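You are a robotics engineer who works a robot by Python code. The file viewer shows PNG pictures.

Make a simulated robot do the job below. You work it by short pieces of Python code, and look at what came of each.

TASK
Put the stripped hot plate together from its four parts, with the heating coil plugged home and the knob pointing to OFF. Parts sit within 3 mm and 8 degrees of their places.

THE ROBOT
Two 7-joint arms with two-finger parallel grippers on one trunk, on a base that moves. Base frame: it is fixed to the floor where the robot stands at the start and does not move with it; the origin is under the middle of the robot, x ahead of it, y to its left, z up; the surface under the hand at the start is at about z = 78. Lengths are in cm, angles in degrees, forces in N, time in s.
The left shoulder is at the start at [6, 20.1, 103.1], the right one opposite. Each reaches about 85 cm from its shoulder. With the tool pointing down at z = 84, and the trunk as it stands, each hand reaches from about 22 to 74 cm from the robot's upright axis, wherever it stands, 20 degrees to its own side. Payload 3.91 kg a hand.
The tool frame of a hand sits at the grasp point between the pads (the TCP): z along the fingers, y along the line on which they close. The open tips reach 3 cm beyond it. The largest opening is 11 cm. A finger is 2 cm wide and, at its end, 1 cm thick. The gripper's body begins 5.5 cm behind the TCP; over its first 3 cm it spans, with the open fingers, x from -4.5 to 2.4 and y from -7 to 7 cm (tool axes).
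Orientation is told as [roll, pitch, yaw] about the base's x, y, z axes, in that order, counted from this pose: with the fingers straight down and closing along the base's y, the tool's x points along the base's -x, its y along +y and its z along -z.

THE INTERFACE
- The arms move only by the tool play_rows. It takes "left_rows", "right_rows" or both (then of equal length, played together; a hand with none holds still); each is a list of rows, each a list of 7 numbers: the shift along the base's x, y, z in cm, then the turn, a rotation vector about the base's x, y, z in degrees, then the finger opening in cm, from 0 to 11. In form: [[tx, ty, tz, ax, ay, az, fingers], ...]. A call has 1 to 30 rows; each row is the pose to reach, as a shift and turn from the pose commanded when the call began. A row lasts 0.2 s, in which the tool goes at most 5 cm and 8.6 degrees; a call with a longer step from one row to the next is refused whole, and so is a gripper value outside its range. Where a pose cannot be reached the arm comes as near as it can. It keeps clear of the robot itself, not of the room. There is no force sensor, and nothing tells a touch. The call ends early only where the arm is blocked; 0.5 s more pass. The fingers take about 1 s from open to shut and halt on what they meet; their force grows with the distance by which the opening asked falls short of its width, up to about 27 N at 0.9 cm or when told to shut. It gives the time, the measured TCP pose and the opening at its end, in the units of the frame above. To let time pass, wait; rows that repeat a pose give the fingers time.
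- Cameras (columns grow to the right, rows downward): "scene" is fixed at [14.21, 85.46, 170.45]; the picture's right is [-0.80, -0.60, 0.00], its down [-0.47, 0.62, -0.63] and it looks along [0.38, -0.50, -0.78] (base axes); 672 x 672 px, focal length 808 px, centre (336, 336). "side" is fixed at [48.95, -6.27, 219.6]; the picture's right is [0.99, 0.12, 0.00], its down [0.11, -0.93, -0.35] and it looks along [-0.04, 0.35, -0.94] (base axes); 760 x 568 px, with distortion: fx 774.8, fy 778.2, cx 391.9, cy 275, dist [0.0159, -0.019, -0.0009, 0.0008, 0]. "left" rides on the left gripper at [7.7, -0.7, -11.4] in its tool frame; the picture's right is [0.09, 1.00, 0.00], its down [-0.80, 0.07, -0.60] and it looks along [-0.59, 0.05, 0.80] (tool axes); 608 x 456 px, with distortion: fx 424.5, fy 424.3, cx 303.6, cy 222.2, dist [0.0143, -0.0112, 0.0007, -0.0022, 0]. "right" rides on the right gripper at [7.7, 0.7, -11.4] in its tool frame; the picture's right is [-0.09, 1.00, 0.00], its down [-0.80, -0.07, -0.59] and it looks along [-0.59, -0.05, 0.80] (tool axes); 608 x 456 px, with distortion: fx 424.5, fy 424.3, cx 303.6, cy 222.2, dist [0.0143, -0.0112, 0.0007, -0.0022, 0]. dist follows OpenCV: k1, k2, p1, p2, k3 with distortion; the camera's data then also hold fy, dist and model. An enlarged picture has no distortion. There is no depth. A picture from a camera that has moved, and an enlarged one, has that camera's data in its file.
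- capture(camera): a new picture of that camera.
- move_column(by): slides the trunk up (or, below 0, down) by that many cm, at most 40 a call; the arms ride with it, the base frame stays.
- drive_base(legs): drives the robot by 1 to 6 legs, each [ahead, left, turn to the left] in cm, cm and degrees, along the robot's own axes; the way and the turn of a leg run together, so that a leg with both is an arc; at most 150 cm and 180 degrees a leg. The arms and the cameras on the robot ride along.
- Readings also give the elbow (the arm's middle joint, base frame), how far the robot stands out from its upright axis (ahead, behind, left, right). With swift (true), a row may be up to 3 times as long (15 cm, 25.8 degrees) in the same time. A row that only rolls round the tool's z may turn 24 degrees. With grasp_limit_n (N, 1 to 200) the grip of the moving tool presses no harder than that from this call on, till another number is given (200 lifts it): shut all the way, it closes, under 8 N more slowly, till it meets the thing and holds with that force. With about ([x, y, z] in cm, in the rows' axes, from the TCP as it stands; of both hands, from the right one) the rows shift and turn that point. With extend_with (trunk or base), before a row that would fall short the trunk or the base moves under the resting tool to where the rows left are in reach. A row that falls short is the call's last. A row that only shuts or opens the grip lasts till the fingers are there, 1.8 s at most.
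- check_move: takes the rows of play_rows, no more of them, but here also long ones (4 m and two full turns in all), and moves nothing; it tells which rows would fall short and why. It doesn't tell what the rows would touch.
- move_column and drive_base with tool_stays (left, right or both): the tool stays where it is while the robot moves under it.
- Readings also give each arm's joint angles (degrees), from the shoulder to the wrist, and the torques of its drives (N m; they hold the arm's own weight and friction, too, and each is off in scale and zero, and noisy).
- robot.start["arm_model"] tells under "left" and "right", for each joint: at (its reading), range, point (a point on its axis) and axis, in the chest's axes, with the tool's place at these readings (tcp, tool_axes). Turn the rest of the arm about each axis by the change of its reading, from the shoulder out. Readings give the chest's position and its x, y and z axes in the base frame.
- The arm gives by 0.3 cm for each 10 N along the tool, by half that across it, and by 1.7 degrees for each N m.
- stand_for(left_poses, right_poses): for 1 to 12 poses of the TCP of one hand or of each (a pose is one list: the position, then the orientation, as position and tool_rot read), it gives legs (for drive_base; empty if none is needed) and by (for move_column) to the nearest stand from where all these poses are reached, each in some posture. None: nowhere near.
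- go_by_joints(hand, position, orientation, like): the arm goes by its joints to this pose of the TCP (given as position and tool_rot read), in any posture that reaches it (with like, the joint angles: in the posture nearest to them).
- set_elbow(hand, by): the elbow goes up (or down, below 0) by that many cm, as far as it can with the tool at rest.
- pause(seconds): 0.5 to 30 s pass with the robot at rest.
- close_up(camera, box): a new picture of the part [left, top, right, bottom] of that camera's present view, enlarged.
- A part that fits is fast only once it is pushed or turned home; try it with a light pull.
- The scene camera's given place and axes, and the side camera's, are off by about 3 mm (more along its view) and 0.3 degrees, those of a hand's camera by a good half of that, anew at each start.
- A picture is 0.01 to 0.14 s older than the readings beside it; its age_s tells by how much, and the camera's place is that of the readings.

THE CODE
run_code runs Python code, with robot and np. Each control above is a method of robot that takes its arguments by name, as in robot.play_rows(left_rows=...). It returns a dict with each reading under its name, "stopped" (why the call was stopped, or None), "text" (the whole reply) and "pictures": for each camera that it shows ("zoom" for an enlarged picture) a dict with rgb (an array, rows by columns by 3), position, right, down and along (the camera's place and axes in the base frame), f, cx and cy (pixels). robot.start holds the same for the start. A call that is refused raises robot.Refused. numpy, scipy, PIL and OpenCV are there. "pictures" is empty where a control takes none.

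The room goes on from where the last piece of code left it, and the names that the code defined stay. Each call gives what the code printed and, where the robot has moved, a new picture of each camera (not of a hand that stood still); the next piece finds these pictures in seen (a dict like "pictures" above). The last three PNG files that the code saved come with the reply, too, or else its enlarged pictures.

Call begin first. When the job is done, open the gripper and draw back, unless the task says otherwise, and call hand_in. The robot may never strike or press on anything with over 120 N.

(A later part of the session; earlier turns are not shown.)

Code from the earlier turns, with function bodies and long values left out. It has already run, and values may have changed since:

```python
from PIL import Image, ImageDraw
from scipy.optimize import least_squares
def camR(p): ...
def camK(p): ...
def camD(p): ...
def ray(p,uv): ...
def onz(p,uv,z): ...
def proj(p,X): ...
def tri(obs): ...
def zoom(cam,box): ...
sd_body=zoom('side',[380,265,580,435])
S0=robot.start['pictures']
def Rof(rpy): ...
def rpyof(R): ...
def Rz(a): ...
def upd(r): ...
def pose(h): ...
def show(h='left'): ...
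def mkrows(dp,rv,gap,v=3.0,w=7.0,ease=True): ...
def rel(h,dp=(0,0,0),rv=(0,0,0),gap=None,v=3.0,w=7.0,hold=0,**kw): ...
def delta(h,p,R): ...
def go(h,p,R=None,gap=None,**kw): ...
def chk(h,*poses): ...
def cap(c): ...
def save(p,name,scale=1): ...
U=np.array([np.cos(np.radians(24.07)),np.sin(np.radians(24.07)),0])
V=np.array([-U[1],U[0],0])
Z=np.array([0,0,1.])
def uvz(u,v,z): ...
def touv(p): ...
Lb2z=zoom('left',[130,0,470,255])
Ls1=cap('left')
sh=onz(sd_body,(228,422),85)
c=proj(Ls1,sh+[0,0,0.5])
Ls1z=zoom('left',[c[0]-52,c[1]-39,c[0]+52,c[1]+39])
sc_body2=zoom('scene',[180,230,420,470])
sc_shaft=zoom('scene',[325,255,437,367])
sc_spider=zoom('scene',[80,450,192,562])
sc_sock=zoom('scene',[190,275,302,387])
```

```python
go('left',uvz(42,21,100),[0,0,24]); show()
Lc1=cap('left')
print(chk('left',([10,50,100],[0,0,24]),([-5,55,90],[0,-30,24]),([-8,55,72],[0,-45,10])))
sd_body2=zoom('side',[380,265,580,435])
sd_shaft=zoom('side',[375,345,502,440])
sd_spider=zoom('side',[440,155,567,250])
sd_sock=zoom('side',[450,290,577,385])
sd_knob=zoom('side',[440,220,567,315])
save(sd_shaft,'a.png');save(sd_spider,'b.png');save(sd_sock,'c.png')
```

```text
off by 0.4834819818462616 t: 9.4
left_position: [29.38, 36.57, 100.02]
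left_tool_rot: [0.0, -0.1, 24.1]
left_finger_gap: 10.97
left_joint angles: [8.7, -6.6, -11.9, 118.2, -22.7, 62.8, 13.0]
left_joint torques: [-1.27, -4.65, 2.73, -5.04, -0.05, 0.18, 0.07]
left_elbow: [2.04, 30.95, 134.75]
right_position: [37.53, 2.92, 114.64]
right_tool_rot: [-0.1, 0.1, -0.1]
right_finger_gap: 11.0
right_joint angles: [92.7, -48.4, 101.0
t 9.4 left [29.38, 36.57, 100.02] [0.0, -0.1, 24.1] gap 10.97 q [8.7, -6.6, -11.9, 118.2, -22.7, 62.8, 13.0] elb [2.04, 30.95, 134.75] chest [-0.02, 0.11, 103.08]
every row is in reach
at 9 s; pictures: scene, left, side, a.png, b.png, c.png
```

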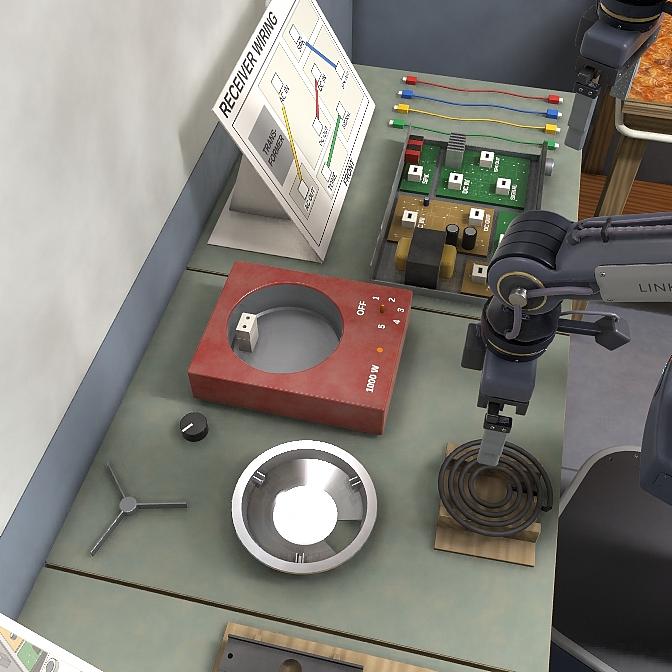

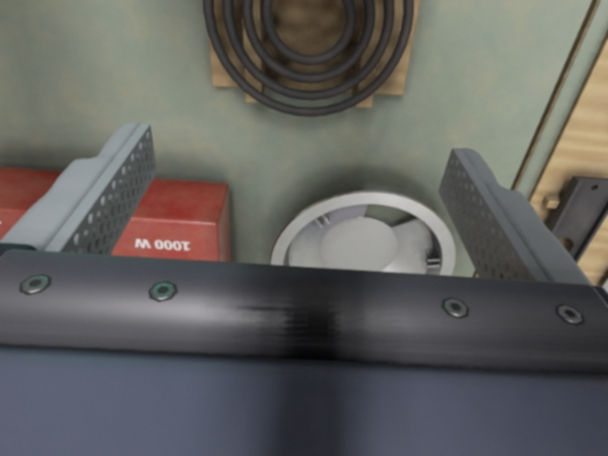

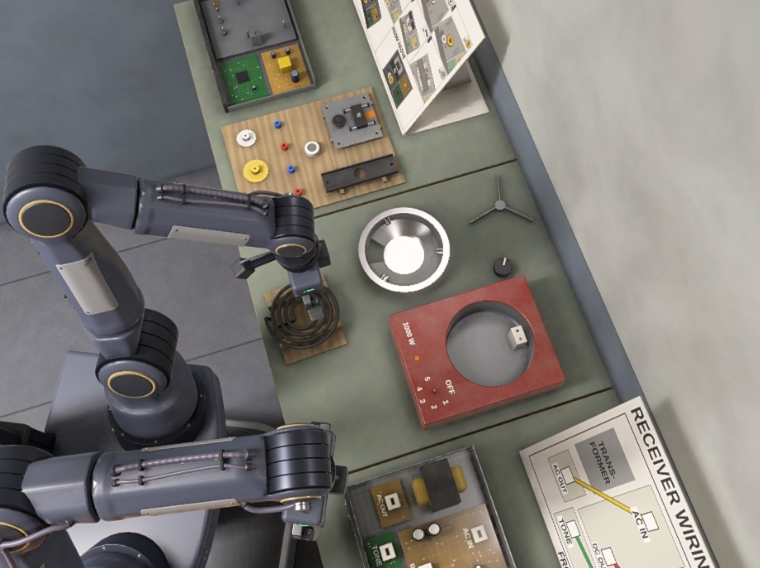

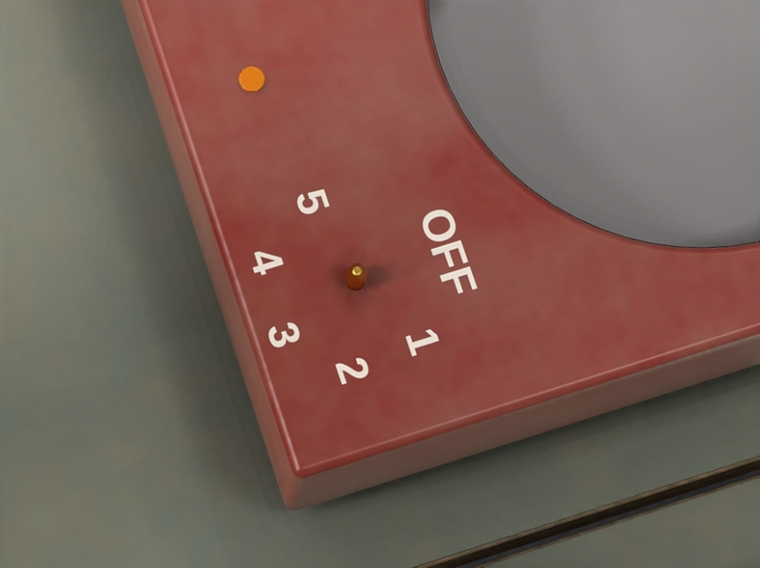

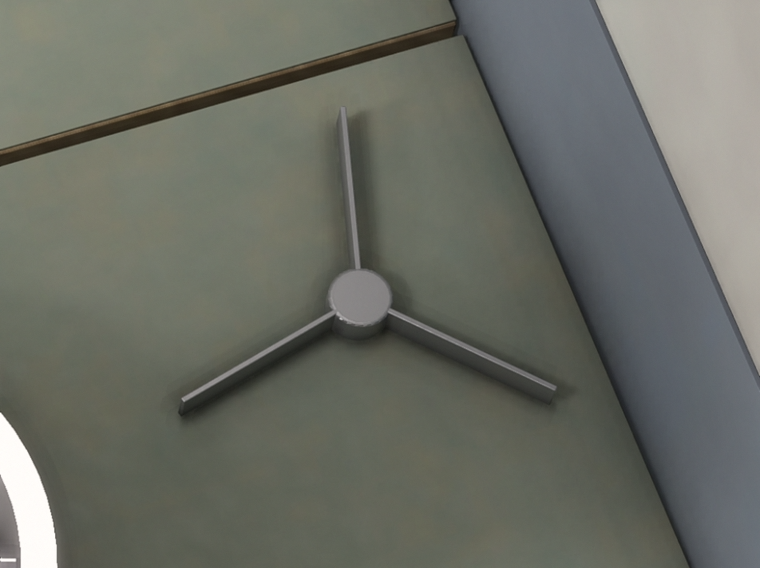

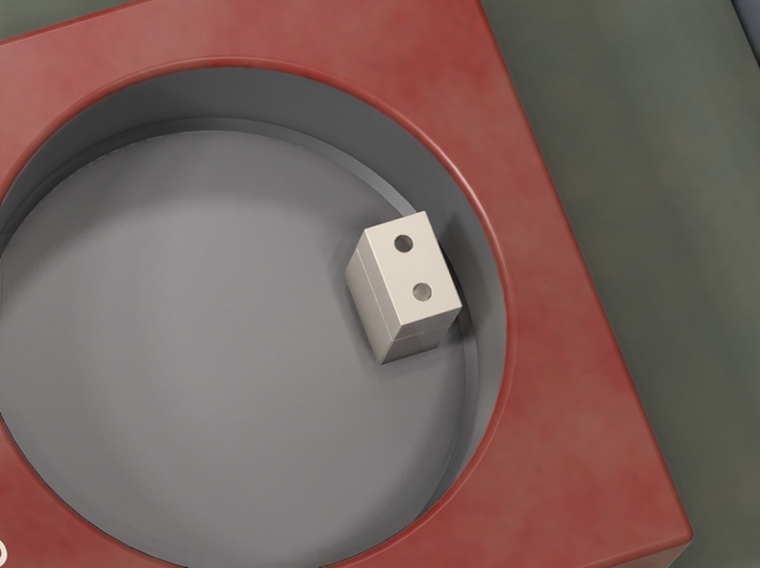

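```python
for n,o in dict(
 hole1=[(sd_sock,(403.5,243.5)),(sc_sock,(326.5,309))],
 hole2=[(sd_sock,(422,292)),(sc_sock,(346.5,257))],
 s1=[(sd_sock,(364,229)),(sc_sock,(357,343))],
 s2=[(sd_sock,(425,211)),(sc_sock,(275,329))],
 s3=[(sd_sock,(462,306)),(sc_sock,(316,226))],
 s4=[(sd_sock,(401,325)),(sc_sock,(397,239))],
 lamp=[(sd_shaft,(251.5,78.5)),(sc_shaft,(328,569))],
 tip=[(sd_shaft,(357,270.5)),(sc_shaft,(345,301))],
 tip3=[(sd_shaft,(357,270.5)),(sc_shaft,(345,301)),(Ls1z,(289,229))],
 hub=[(sd_spider,(360,297)),(sc_spider,(287,326))],
 a1=[(sd_spider,(343,107)),(sc_spider,(64,612))],
 a2=[(sd_spider,(555,388)),(sc_spider,(160,66))],
 a3=[(sd_spider,(183,401)),(sc_spider,(635,318))],
 a3b=[(sd_spider,(181,413)),(sc_spider,(642,344))],
 ).items():
    X,e=tri(o); print(n,X,touv(X),np.array(e))
print(touv(onz(Ls1z,(289,229),86.5)))
go('left',[10,52,100],[0,0,24]); go('left',[-5,55,92],[0,-30,24]); show()
```

```text
hole1 [67.02 36.44 84.37] [76.05  5.94 84.37] [0.11 0.11]
hole2 [67.67 34.98 84.38] [76.05  4.34 84.38] [0.12 0.12]
s1 [65.81 36.77 84.35] [75.08  6.73 84.35] [0.11 0.11]
s2 [67.61 37.56 84.3 ] [77.05  6.72 84.3 ] [0.11 0.11]
s3 [68.88 34.68 84.35] [77.04  3.57 84.35] [0.1 0.1]
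s4 [67.09 33.87 84.39] [75.07  3.56 84.39] [0.11 0.11]
lamp [49.44 29.05 85.19] [56.99  6.36 85.19] [0.09 0.09]
tip [53.07 23.35 86.54] [57.98 -0.33 86.54] [0.08 0.08]
tip3 [53.   23.28 86.31] [57.89 -0.36 86.31] [0.08 0.23 0.25]
hub [62.76 63.83 79.28] [83.34 32.68 79.28] [0.16 0.16]
a1 [61.7  70.88 79.32] [85.25 39.55 79.32] [0.15 0.15]
a2 [69.4  61.2  79.35] [88.32 27.58 79.35] [0.15 0.15]
a3 [57.18 59.35 79.23] [76.41 30.86 79.23] [0.15 0.15]
a3b [57.19 59.39 78.14] [76.44 30.9  78.14] [0.12 0.12]
[57.51 -0.34 86.5 ]
off by 0.4676537180435957 t: 11.9
left_position: [10.23, 51.63, 100.17]
left_tool_rot: [-0.1, 0.0, 24.0]
left_finger_gap: 10.97
left_joint angles: [19.5, -19.5, -45.7, 112.4, -24.4, 64.2, -34.3]
left_joint torques: [1.28, -1.5, 2.99, -4.36, -0.08, -0.01, 0.08]
left_elbow: [-4.68, 27.39, 134.21]
right_position: [37.67, 2.86, 114.68]
right_tool_rot: [-0.1, 0.0, -0.1]
right_finger_gap: 11.0
right_joint angles: [92.7, -48.4, 1
t 14.3 left [-4.99, 54.95, 92.12] [0.4, -29.7, 23.5] gap 10.97 q [8.7, -53.3, -82.0, 110.2, -26.6, 49.6, -70.2] elb [-20.9, 23.24, 123.53] chest [0.02, 0.04, 103.08]
at 14 s; pictures: scene, left, side
```

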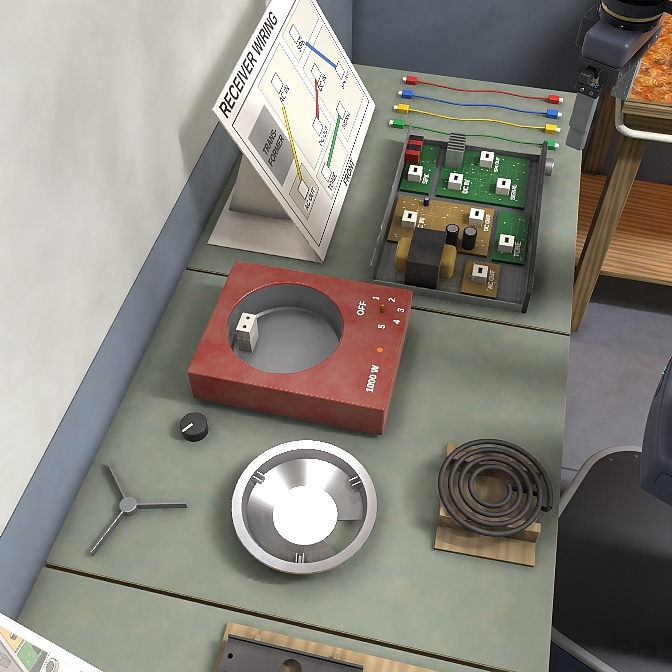

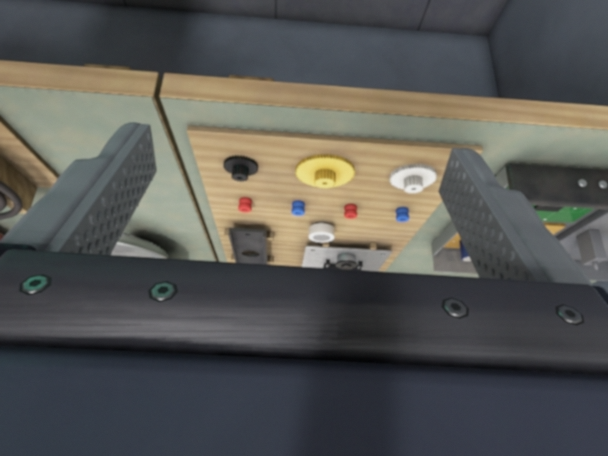

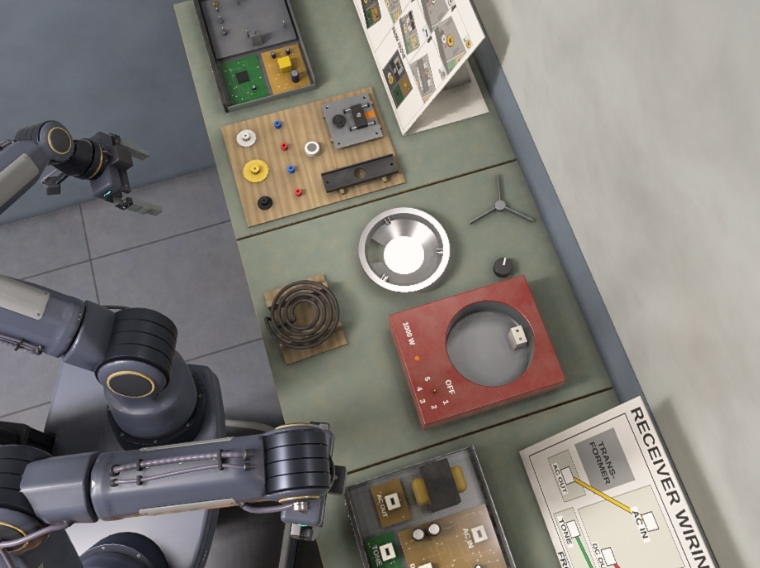

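```python
print(chk('left',([2,50,88],[0,-45,-25])))
go('left',[2,50,88],[0,-45,-25]); show()
Lc2=cap('left'); c=proj(Lc2,[24,34.5,80.5]); print(c)
Lc2z=zoom('left',[c[0]-80,c[1]-60,c[0]+80,c[1]+60])
```

```text
every row is in reach
t 16.4 left [2.2, 50.08, 87.93] [-0.3, -45.4, -24.6] gap 10.97 q [-10.9, -69.3, -84.7, 104.7, -30.6, 75.1, -100.9] elb [-24.96, 30.09, 112.17] chest [0.02, 0.07, 103.08]
[239.69 171.95]
at 16 s; pictures: scene, left, side, 057_zoom.png
```

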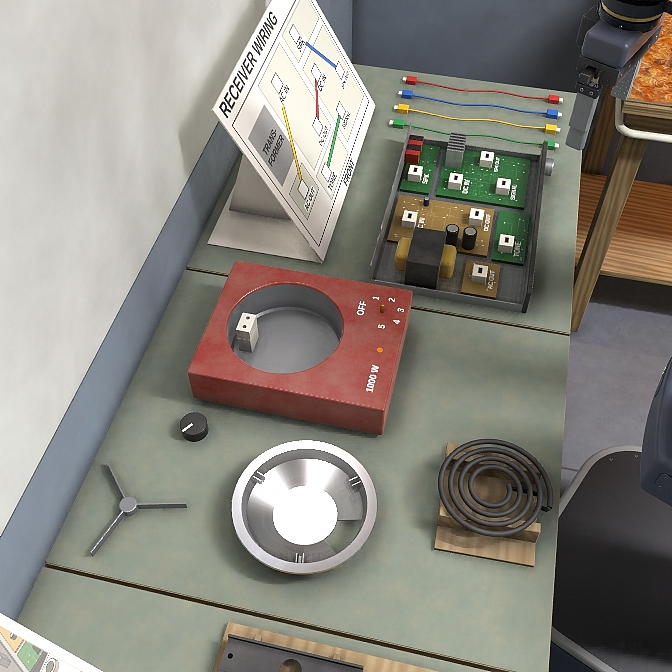

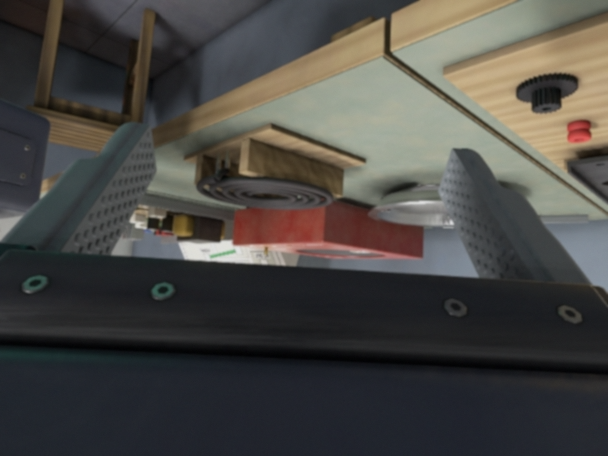

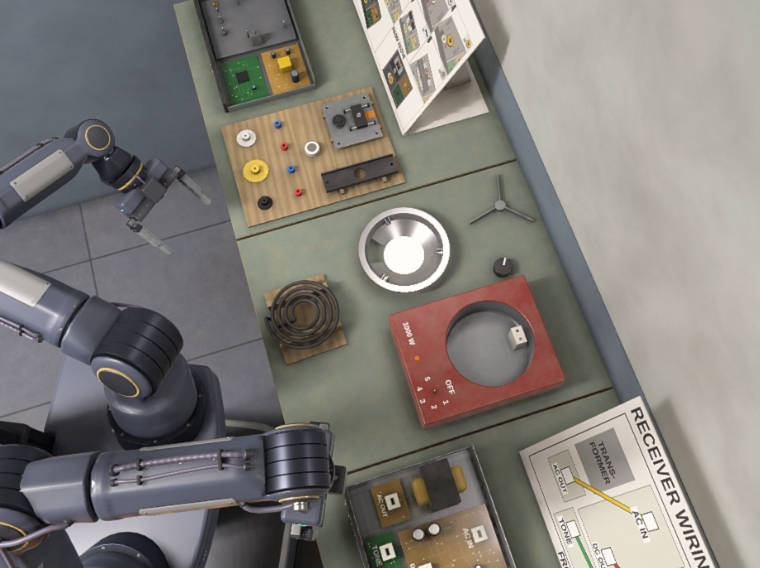

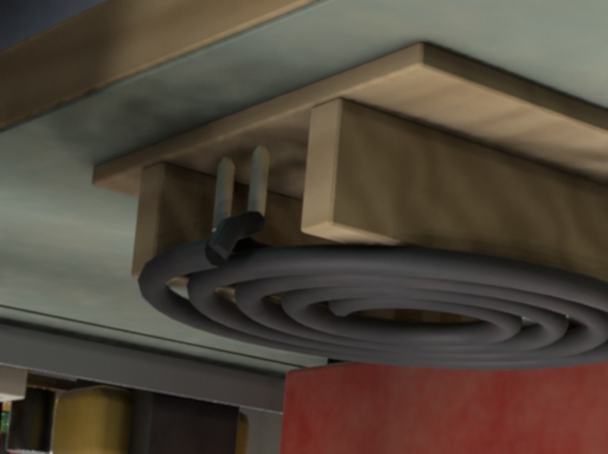

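```python
sd_bowl2=zoom('side',[340,200,470,297])
sc_bowl3=zoom('scene',[225,428,385,588])
sd_coil2=zoom('side',[240,265,367,360])
print('sign',tri([(S0['scene'],(213,108)),(S0['side'],(640,397))]),tri([(S0['scene'],(321,260)),(S0['side'],(521,451))]))
go('left',[5,52,100],[0,-15,15]); go('left',[30,52,105],[0,0,24]); show()
print(chk('right',([32,-22,112],[0,0,0])))
go('right',[32,-22,112],[0,0,0]); show('right')
save(sd_bowl2,'a.png');save(sc_bowl3,'b.png');save(sd_coil2,'c.png')
```

```text
sign (array([ 83.02,  21.83, 104.85]), [0.09868542046742444, 0.09868542046740997]) (array([69.65, 15.92, 79.04]), [0.09542041185683917, 0.09542041185684647])
t 22.1 left [29.95, 52.06, 104.69] [0.1, -0.1, 24.3] gap 10.97 q [13.8, 2.7, -30.4, 91.3, -13.7, 72.4, -17.2] elb [7.27, 32.32, 134.34] chest [0.17, 0.08, 103.0]
every row is in reach
off by 0.5894064811316547 t: 25.1
left_position: [29.93, 52.03, 104.71]
left_tool_rot: [0.1, -0.1, 24.3]
left_finger_gap: 10.97
left_joint angles: [13.9, 2.8, -30.5, 91.3, -13.5, 72.2, -17.3]
left_joint torques: [-1.55, -7.87, 1.84, -5.54, 0.03, 0.07, 0.03]
left_elbow: [7.8, 32.2, 134.45]
right_position: [31.83, -22.49, 112.28]
right_tool_rot: [-0.1, 0.1, -0.1]
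right_finger_gap: 11.0
right_joint angles: [71.9, -26.7, 63.9,
t 25.1 right [31.83, -22.49, 112.28] [-0.1, 0.1, -0.1] gap 11.0 q [71.9, -26.7, 63.9, 105.6, 4.1, 83.3, -10.2] elb [1.24, -17.01, 136.29] chest [0.0, 0.01, 103.03]
at 25 s; pictures: scene, right, left, side, a.png, b.png, c.png
```

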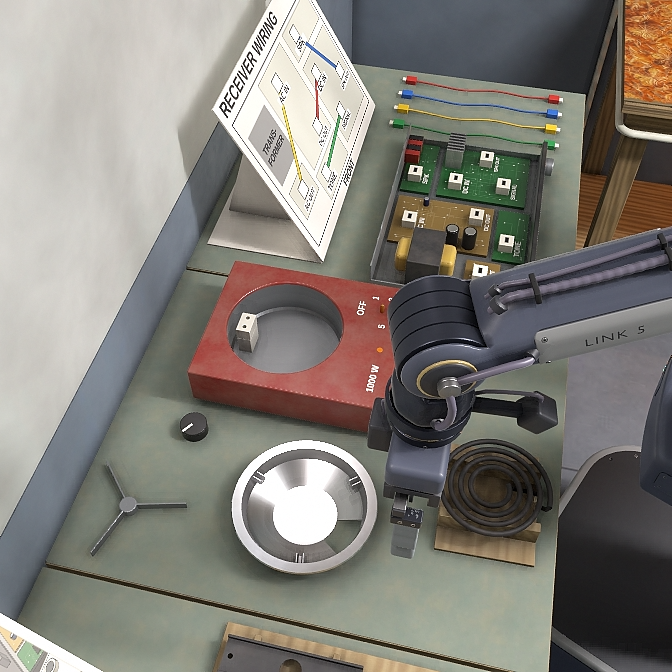

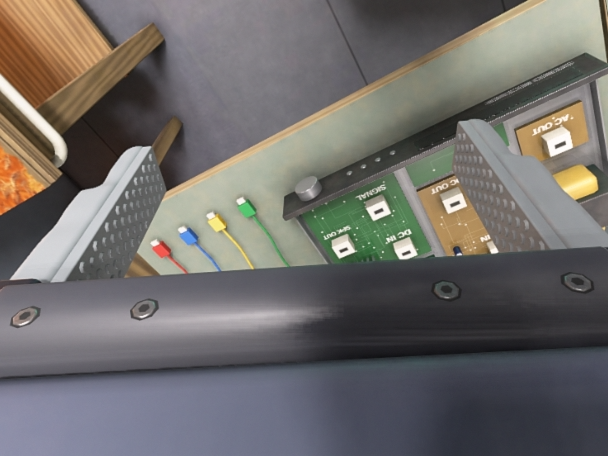

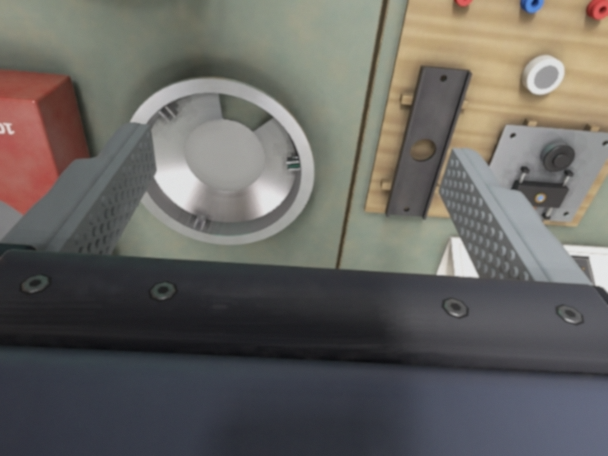

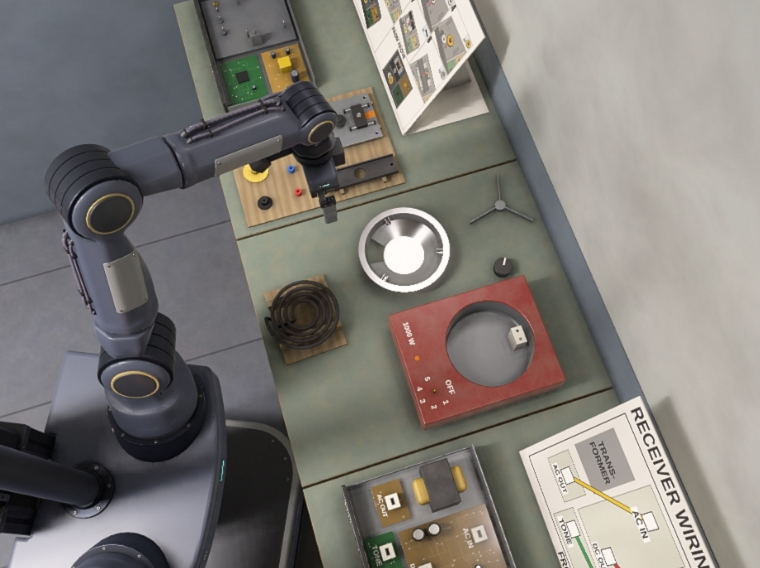

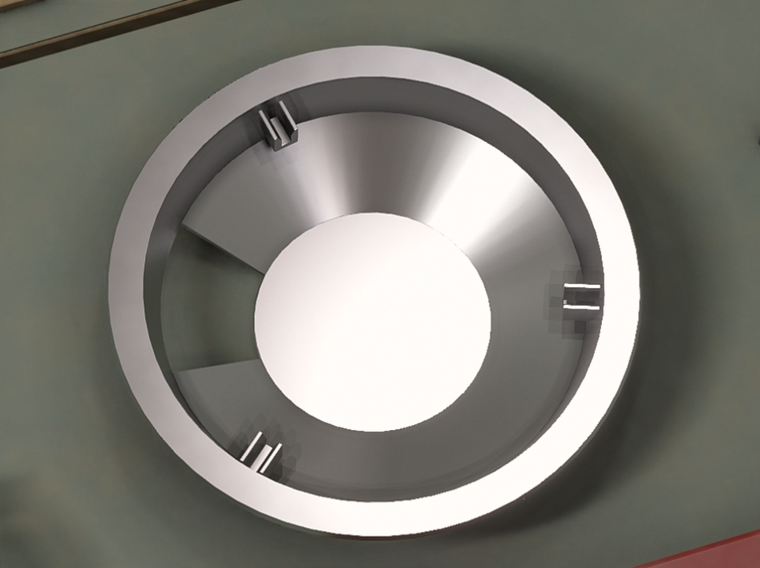

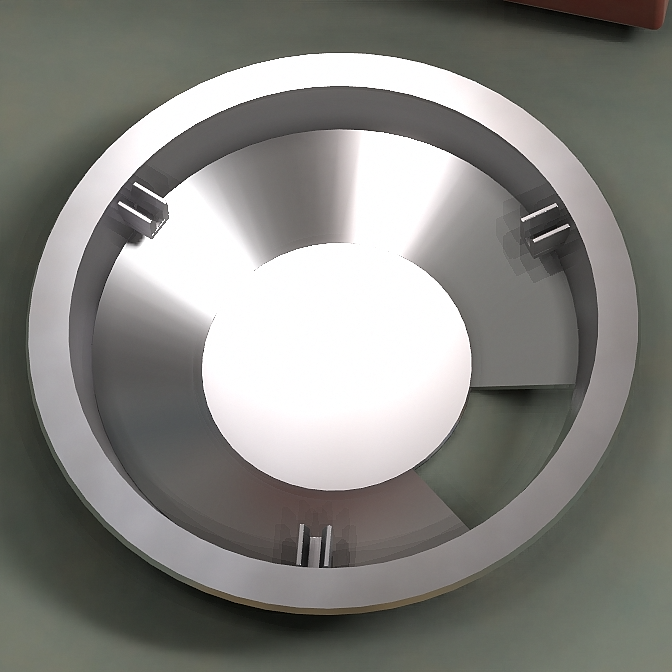

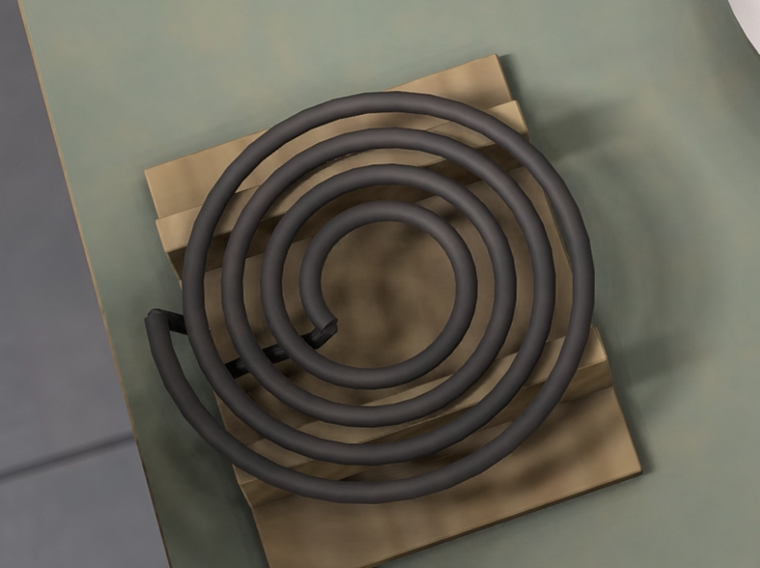

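```python
from scipy import ndimage as ndi
def circ(c,r,ang,n=(0,0,1)):
    n=np.array(n,float);n/=np.linalg.norm(n)
    a=np.array([1.,0,0]) if abs(n[0])<0.9 else np.array([0,1.,0])
    a=a-n*(a@n);a/=np.linalg.norm(a);b=np.cross(n,a)
    t=np.radians(np.array(ang,float))
    return np.array(c)+r*(np.cos(t)[:,None]*a+np.sin(t)[:,None]*b)
def edges(p,c,r,ang,n=(0,0,1),w=8,sign=0,chan=None,thr=3):
    im=p['rgb'].astype(float)
    g=im.mean(2) if chan is None else im@np.array(chan,float)
    g=ndi.gaussian_filter(g,0.8)
    a=proj(p,circ(c,r,ang,n)); t=proj(p,circ(c,r,np.array(ang)+0.5,n))-a; o=proj(p,circ(c,r+0.05,ang,n))-a
    nn=np.c_[t[:,1],-t[:,0]]; nn/=np.linalg.norm(nn,axis=1)[:,None]; nn*=np.sign((nn*o).sum(1))[:,None]
    s=np.arange(-w,w+.01,0.25); out=[]
    for q,m in zip(a,nn):
        P=q+s[:,None]*m
        if P.min()<1 or P[:,0].max()>g.shape[1]-2 or P[:,1].max()>g.shape[0]-2: continue
        v=ndi.map_coordinates(g,[P[:,1],P[:,0]],order=3,prefilter=False); d=np.gradient(v)*4
        d=np.abs(d) if sign==0 else d*sign
        i=d.argmax()
        if d[i]<thr or i in(0,len(s)-1): continue
        out.append(P[i])
    return np.array(out)
def fitc(p,pts,z):
    X=onz(p,pts,z)
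    f=lambda x: np.hypot(X[:,0]-x[0],X[:,1]-x[1])-x[2]
    m=X.mean(0); s=least_squares(f,[m[0],m[1],np.hypot(*(X-m)[:,:2].T).mean()],loss='cauchy',f_scale=0.02)
    return s.x,np.median(np.abs(s.fun)),len(pts)
def fitz(p,c,r,ang=np.arange(0,360,3),it=(14,6,3),**kw):
    c=np.array(c,float)
    for w in it:
        pts=edges(p,c,r,ang,w=w,**kw); x,e,n=fitc(p,pts,c[2]); c[:2]=x[:2]; r=x[2]
    return c,r,e,n
def draw(p,curves,name,scale=1,dots=False):
    im=Image.fromarray(p['rgb'].astype(np.uint8))
    if scale!=1: im=im.resize((int(im.width*scale),int(im.height*scale)),Image.LANCZOS)
    d=ImageDraw.Draw(im); cols=['lime','cyan','yellow','magenta','red','orange']
    for i,X in enumerate(curves):
        q=(np.atleast_2d(proj(p,X))+0.5)*scale-0.5
        if len(q)==1: 
            x,y=q[0]; d.line([x-5,y,x+5,y],fill=cols[i%6]); d.line([x,y-5,x,y+5],fill=cols[i%6])
        elif dots:
            for x,y in q: d.ellipse([x-1,y-1,x+1,y+1],fill=cols[i%6])
        else: d.line([tuple(a) for a in q],fill=cols[i%6])
    im.save(name)
for nm,p in dict(side=sd_bowl2,scene=sc_bowl3,left=Lb2z).items():
  for z in (80.4,80.7):
    print(nm,z,'inner',fitz(p,[44.68,51.4,z],7.4,sign=1),'outer',fitz(p,[44.68,51.4,z],8.5,sign=-1))
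for nm,p in dict(side=sd_body2,scene=sc_body2).items():
    print(nm,'well',fitz(p,[62.5,33.6,85],7.7,sign=1,chan=(1,-1,0)))
for n,o in dict(
 w1=[(sd_bowl2,(264,274)),(sc_bowl3,(413,470))],
 w2=[(sd_bowl2,(258,359)),(sc_bowl3,(470,387))],
 s1a=[(sd_bowl2,(564,285)),(sc_bowl3,(151,220))],
 s1b=[(sd_bowl2,(564,306)),(sc_bowl3,(167,202))],
 s1c=[(sd_bowl2,(600,287)),(sc_bowl3,(119,203))],
 s1d=[(sd_bowl2,(599,308)),(sc_bowl3,(135,184))],
 s2a=[(sd_bowl2,(274,139)),(sc_bowl3,(329,525))],
 s2b=[(sd_bowl2,(295,128)),(sc_bowl3,(302,524))],
 s3a=[(sd_bowl2,(260,433)),(sc_bowl3,(533,240))],
 s3b=[(sd_bowl2,(280,445)),(sc_bowl3,(521,221))],
 ).items():
    X,e=tri(o); d=X-[44.68,51.4,0]; print(n,X,np.hypot(d[0],d[1]).round(2),np.degrees(np.arctan2(d[1],d[0])).round(1),np.array(e))
```

```text
side 80.4 inner (array([44.57, 51.61, 80.4 ]), np.float64(7.670870661363634), np.float64(0.0003815120602830291), 120) outer (array([44.57, 51.6 , 80.4 ]), np.float64(8.8373420417263), np.float64(0.0009084650289254981), 120)
side 80.7 inner (array([44.57, 51.48, 80.7 ]), np.float64(7.654248365404926), np.float64(0.0002429158801930953), 120) outer (array([44.58, 51.48, 80.7 ]), np.float64(8.818347489732437), np.float64(0.0005371726498086815), 120)
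scene 80.4 inner (array([45.18, 50.96, 80.4 ]), np.float64(7.72876892338045), np.float64(0.0007816381915262127), 120) outer (array([44.72, 51.55, 80.4 ]), np.float64(8.348433367765434), np.float64(0.026362506612583658), 53)
scene 80.7 inner (array([45.07, 51.07, 80.7 ]), np.float64(7.702815908872148), np.float64(0.000886394396885759), 120) outer (array([45.08, 51.07, 80.7 ]), np.float64(8.86812302512907), np.float64(0.000671582599825804), 120)
left 80.4 inner (array([44.93, 51.38, 80.4 ]), np.float64(7.844294754876906), np.float64(0.0005627621107811009), 120) outer (array([44.92, 51.38, 80.4 ]), np.float64(9.046064517375168), np.float64(0.0029484415349632087), 105)
left 80.7 inner (array([44.78, 51.31, 80.7 ]), np.float64(7.760347449662748), np.float64(0.00014645546612612748), 120) outer (array([44.77, 51.31, 80.7 ]), np.float64(8.949009256088075), np.float64(0.003072921117674099), 105)
side well (array([62.1 , 33.35, 85.  ]), np.float64(7.921171412951103), np.float64(0.011480682552392096), 120)
scene well (array([62.3 , 33.55, 85.  ]), np.float64(7.917802047361849), np.float64(0.014914103719709804), 120)
w1 [40.89 52.55 78.2 ] 3.97 163.1 [0.12 0.12]
w2 [41.09 49.47 78.23] 4.07 -151.7 [0.16 0.16]
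s1a [50.97 52.06 81.23] 6.33 6.0 [0.13 0.13]
s1b [51.02 51.32 81.2 ] 6.34 -0.8 [0.11 0.11]
s1c [52.15 52.17 81.13] 7.51 5.9 [0.12 0.12]
s1d [52.19 51.41 81.14] 7.51 0.1 [0.12 0.12]
s2a [40.85 56.27 81.12] 6.2 128.1 [0.17 0.17]
s2b [41.48 56.73 81.16] 6.21 121.0 [0.15 0.15]
s3a [41.61 45.74 81.12] 6.44 -118.4 [0.14 0.14]
s3b [42.3  45.42 81.05] 6.44 -111.7 [0.13 0.13]
at 25 s; pictures: none, as the robot has not moved
```

```python
t=uvz(6,10,0); print(t)
r=upd(robot.drive_base(legs=[[float(t[0]),float(t[1]),0]])); print(r['text'])
```

```text
[ 1.4  11.58  0.  ]
t: 26.7
left_position: [31.69, 63.44, 104.62]
left_tool_rot: [0.1, -0.3, 24.1]
left_finger_gap: 10.97
left_joint angles: [13.9, 2.8, -30.5, 91.3, -13.5, 72.2, -17.3]
left_joint torques: [-1.44, -7.54, 1.77, -5.49, 0.07, 0.09, 0.02]
left_elbow: [9.0, 43.56, 134.44]
right_position: [33.11, -11.0, 112.16]
right_tool_rot: [-0.2, 0.2, -0.5]
right_finger_gap: 11.0
right_joint angles: [71.9, -26.8, 64.0, 105.6, 4.1, 83.3, -10.2]
right_joint torques: [-1.11, -1.27, -0.82, -6.45, -0.24, 0.08, 0.04]
right_elbow: [2.47, -5.34, 136.39]
trunk travel left (down, up): [-47.5, 11.5]
robot x, y, heading: [1.35, 11.67, -0.7]
stands out: [36.4, 28.7, 58.9, 29.3]
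chest position: [1.52, 11.65, 103.07]
chest axes: [[1.0, -0.0065, -0.0009], [0.0065, 1.0, -0.0012], [0.0009, 0.0012, 1.0]]
at 27 s; pictures: scene, right, left, side
```

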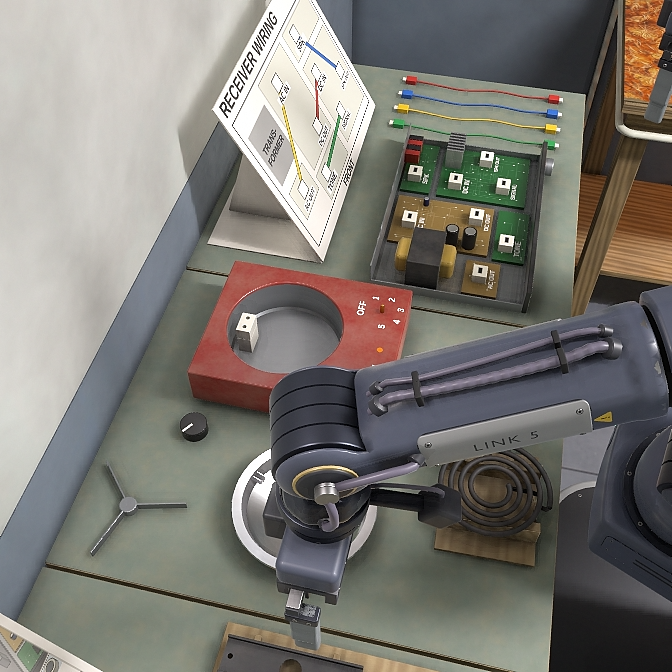

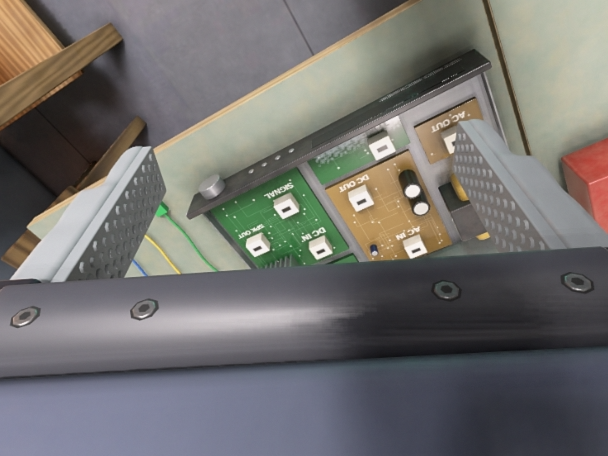

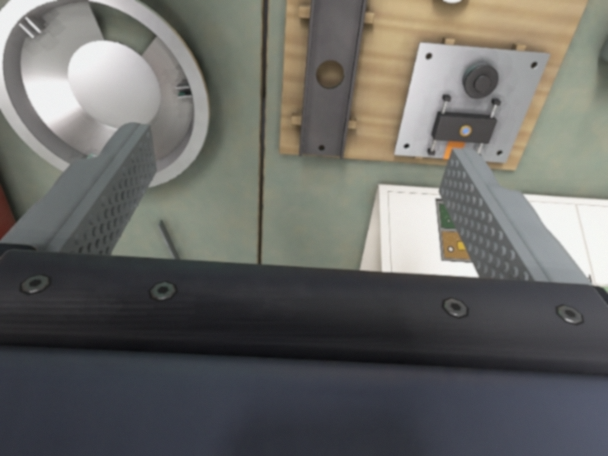

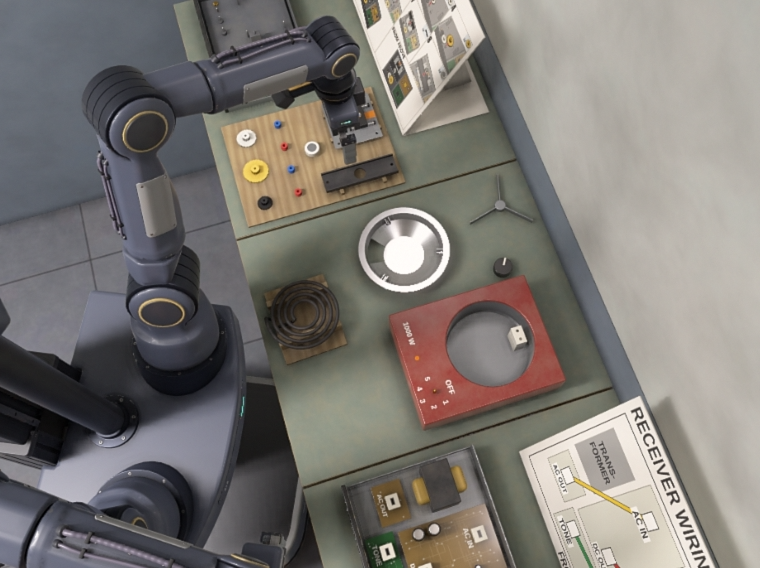

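```python
def fwd(yaw): return np.array([np.cos(np.radians(yaw)),np.sin(np.radians(yaw)),0])
BC=np.array([44.6,51.25,81.3])
CAL=[]
def calshot(h='left'):
    p=cap(h); p['hand']=h; CAL.append(p); return p
for yaw,back,z in [(24,6,98),(-30,6,98),(-80,6,99),(24,10,104),(70,6,98),(115,6,98),(160,6,98)]:
    p=BC-back*fwd(yaw); p[2]=z
    t=chk('left',(p,[0,0,yaw]))
    if 'every row' not in t: print(yaw,t); continue
    go('left',p,[0,0,yaw],w=8); show(); calshot()
ims=[Image.fromarray(p['rgb'][:280]) for p in CAL]
W=Image.new('RGB',(608*2,280*4))
for i,m in enumerate(ims): W.paste(m,(608*(i%2),280*(i//2)))
W.save('a.png')
```

```text
t 29.2 left [39.2, 48.76, 98.28] [0.1, -0.3, 23.9] gap 10.97 q [1.0, 8.4, -19.8, 106.2, -18.7, 59.7, 12.4] elb [12.53, 42.99, 134.57] chest [1.45, 11.48, 103.06]
t 31.3 left [39.38, 54.09, 97.77] [-0.2, 0.2, -29.9] gap 10.97 q [12.3, 11.2, -16.9, 100.0, -16.5, 60.6, -51.1] elb [14.37, 44.29, 133.73] chest [1.45, 11.49, 103.06]
t 34.1 left [43.55, 57.29, 99.03] [-0.2, 0.1, -80.2] gap 10.97 q [19.7, 17.7, -9.9, 87.1, -16.1, 66.4, -103.3] elb [17.02, 46.02, 132.1] chest [1.47, 11.5, 103.06]
t 38.1 left [35.51, 47.23, 103.9] [0.5, 0.2, 23.8] gap 10.97 q [2.9, -2.1, -11.4, 107.7, -21.5, 70.8, 16.6] elb [6.34, 43.22, 134.75] chest [1.44, 11.48, 103.06]
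t 40.0 left [42.66, 45.5, 98.07] [0.0, -0.4, 70.4] gap 10.97 q [1.1, 13.4, -13.5, 102.7, -19.2, 60.4, 65.6] elb [15.42, 42.96, 133.91] chest [1.46, 11.47, 103.06]
t 41.8 left [47.07, 45.95, 97.93] [-0.2, 0.4, 114.7] gap 10.97 q [-3.2, 20.5, -19.8, 93.7, -13.8, 61.9, 105.9] elb [19.59, 41.56, 133.46] chest [1.47, 11.47, 103.06]
t 43.6 left [50.32, 49.13, 98.17] [0.1, -0.1, 160.2] gap 10.97 q [-5.1, 27.3, -28.9, 83.5, -6.5, 65.2, 142.8] elb [23.28, 40.56, 131.93] chest [1.5, 11.48, 103.06]
at 44 s; pictures: scene, left, side, a.png
```

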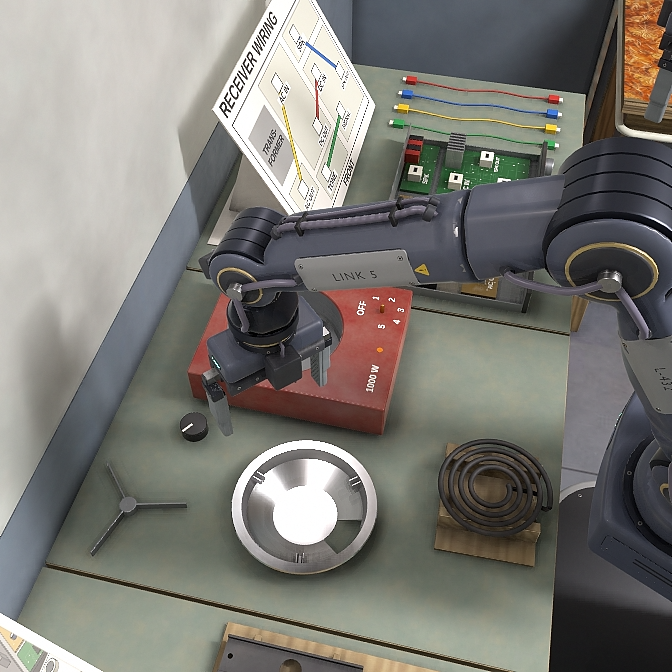

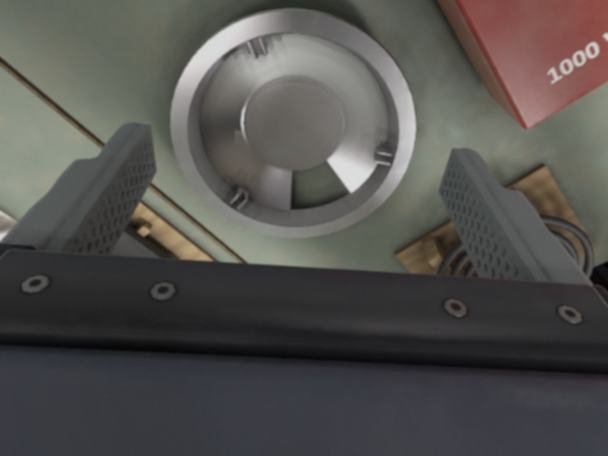

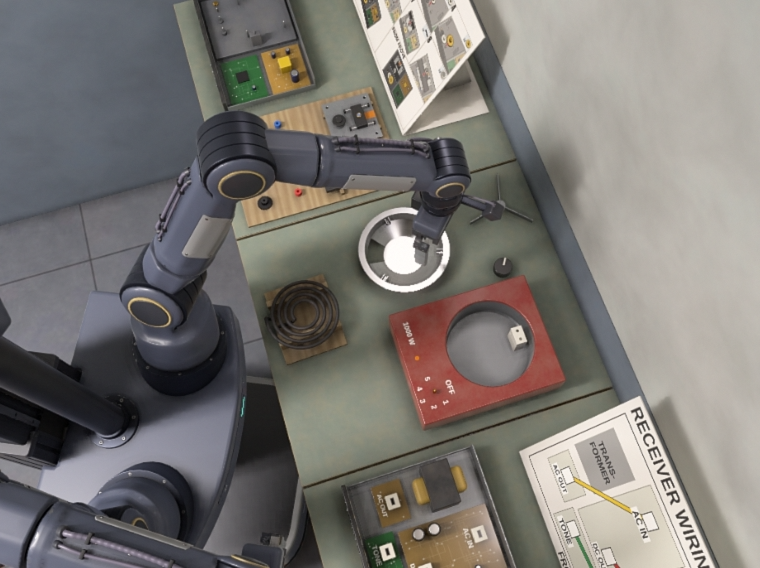

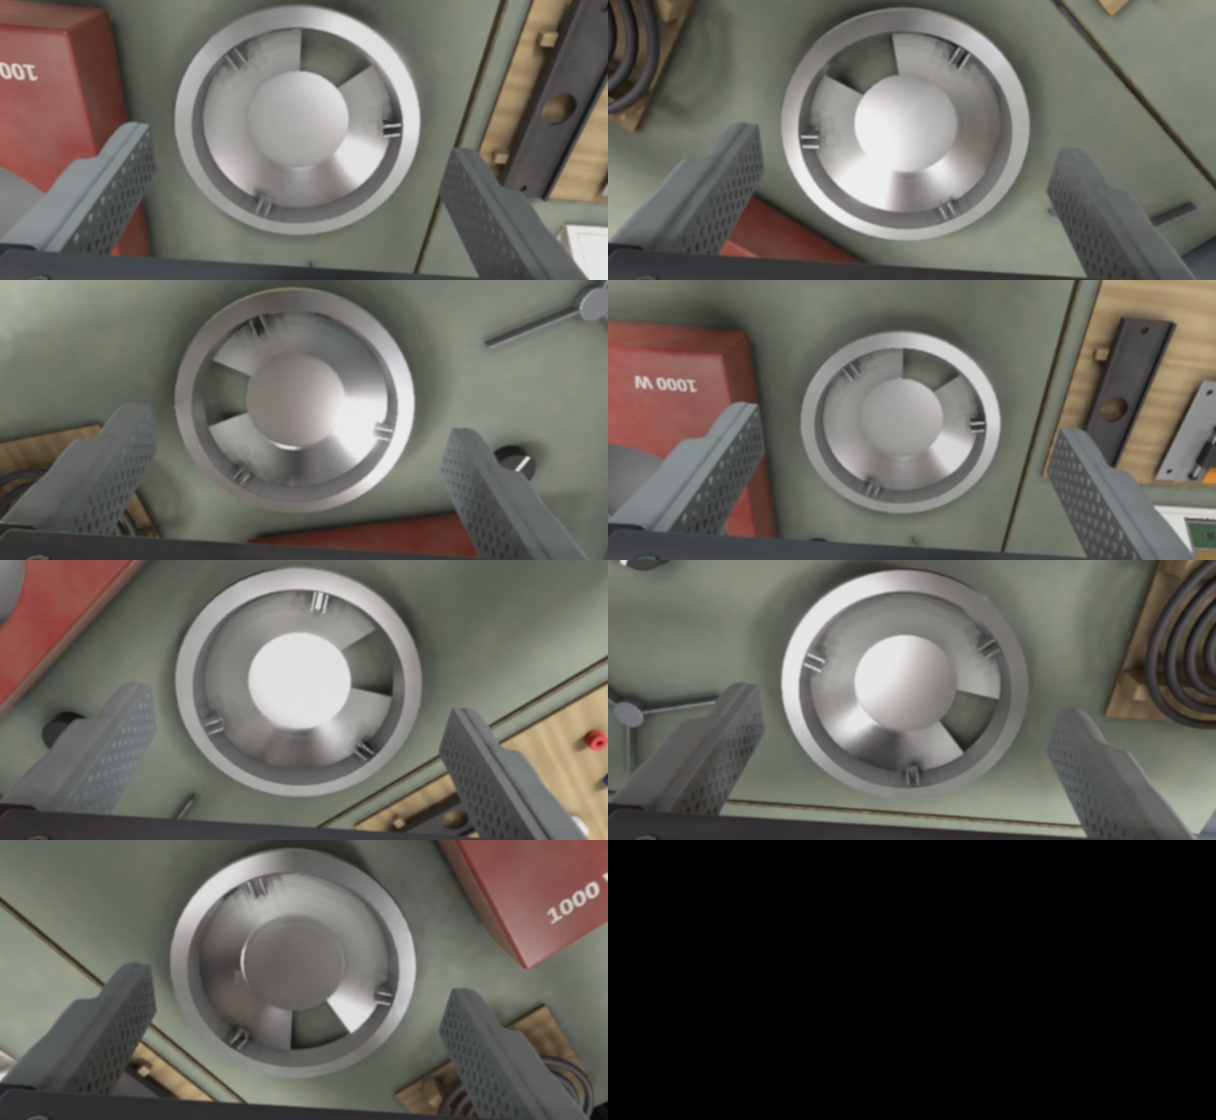

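```python
for p in CAL: print(fitz(p,BC,7.6,sign=1,it=(7,4,3)))
WC=np.array([62.2,33.45,85])
CAL2=[]
for tgt,yaw,back,z in [(WC,115,5,102),(WC,70,5,101),(WC,24,7,102),(WC+5*U,24,3,95),(WC+3*U,-30,4,98),(WC,-75,5,101)]:
    p=tgt-back*fwd(yaw); p[2]=z
    t=chk('left',(p,[0,0,yaw]))
    if 'every row' not in t: print(yaw,t); continue
    go('left',p,[0,0,yaw],w=8); show(); CAL2.append(cap('left'))
def sheet(L,name,h=280):
    W=Image.new('RGB',(608*2,h*((len(L)+1)//2)))
    for i,p in enumerate(L): W.paste(Image.fromarray(p['rgb'][:h]),(608*(i%2),h*(i//2)))
    W.save(name)
sheet(CAL2,'a.png')
```

```text
(array([44.41, 51.21, 81.3 ]), np.float64(7.581887960244068), np.float64(0.0013637036666946933), 120)
(array([44.43, 51.37, 81.3 ]), np.float64(7.5794145652086655), np.float64(0.0003799204110928045), 120)
(array([44.42, 51.33, 81.3 ]), np.float64(7.586032232969049), np.float64(0.0016470590983796995), 109)
(array([44.58, 51.14, 81.3 ]), np.float64(7.594104030905421), np.float64(0.001692560884331229), 120)
(array([44.51, 51.3 , 81.3 ]), np.float64(7.604393006300688), np.float64(0.0002702400789371673), 120)
(array([44.56, 51.17, 81.3 ]), np.float64(7.5808301487362675), np.float64(0.0004924712477767379), 118)
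(array([44.76, 51.31, 81.3 ]), np.float64(7.593917113963932), np.float64(0.0007814316807204236), 111)
t 46.0 left [64.04, 28.83, 102.11] [-0.1, -0.1, 114.9] gap 10.97 q [-15.3, 51.3, -15.5, 46.8, -8.2, 84.7, 121.4] elb [32.93, 32.08, 125.33] chest [1.63, 11.63, 102.99]
t 47.9 left [60.72, 28.85, 100.86] [0.0, 0.1, 70.0] gap 10.97 q [-13.2, 44.1, -7.9, 60.9, -14.7, 78.3, 81.2] elb [30.46, 34.88, 127.78] chest [1.62, 11.63, 102.99]
t 49.8 left [55.71, 30.63, 101.92] [-0.1, 0.0, 23.9] gap 10.97 q [-8.3, 34.1, 0.5, 74.6, -20.7, 75.3, 38.9] elb [26.04, 38.62, 130.43] chest [1.61, 11.64, 102.99]
t 51.2 left [64.18, 34.31, 94.88] [-0.1, 0.2, 24.0] gap 10.97 q [-1.8, 51.3, -0.6, 54.3, -20.2, 75.7, 31.0] elb [33.89, 37.94, 123.46] chest [1.64, 11.65, 102.99]
t 53.2 left [61.26, 36.42, 98.16] [0.0, -0.3, -30.2] gap 10.97 q [5.0, 44.1, 10.7, 61.1, -28.0, 77.5, -20.4] elb [31.26, 41.44, 125.28] chest [1.51, 11.53, 103.12]
t 55.2 left [60.96, 38.46, 101.1] [-0.1, 0.2, -74.7] gap 10.97 q [9.3, 42.7, 18.2, 58.1, -32.5, 83.6, -65.3] elb [30.07, 43.34, 125.36] chest [1.51, 11.54, 103.12]
at 55 s; pictures: scene, left, side, a.png
```

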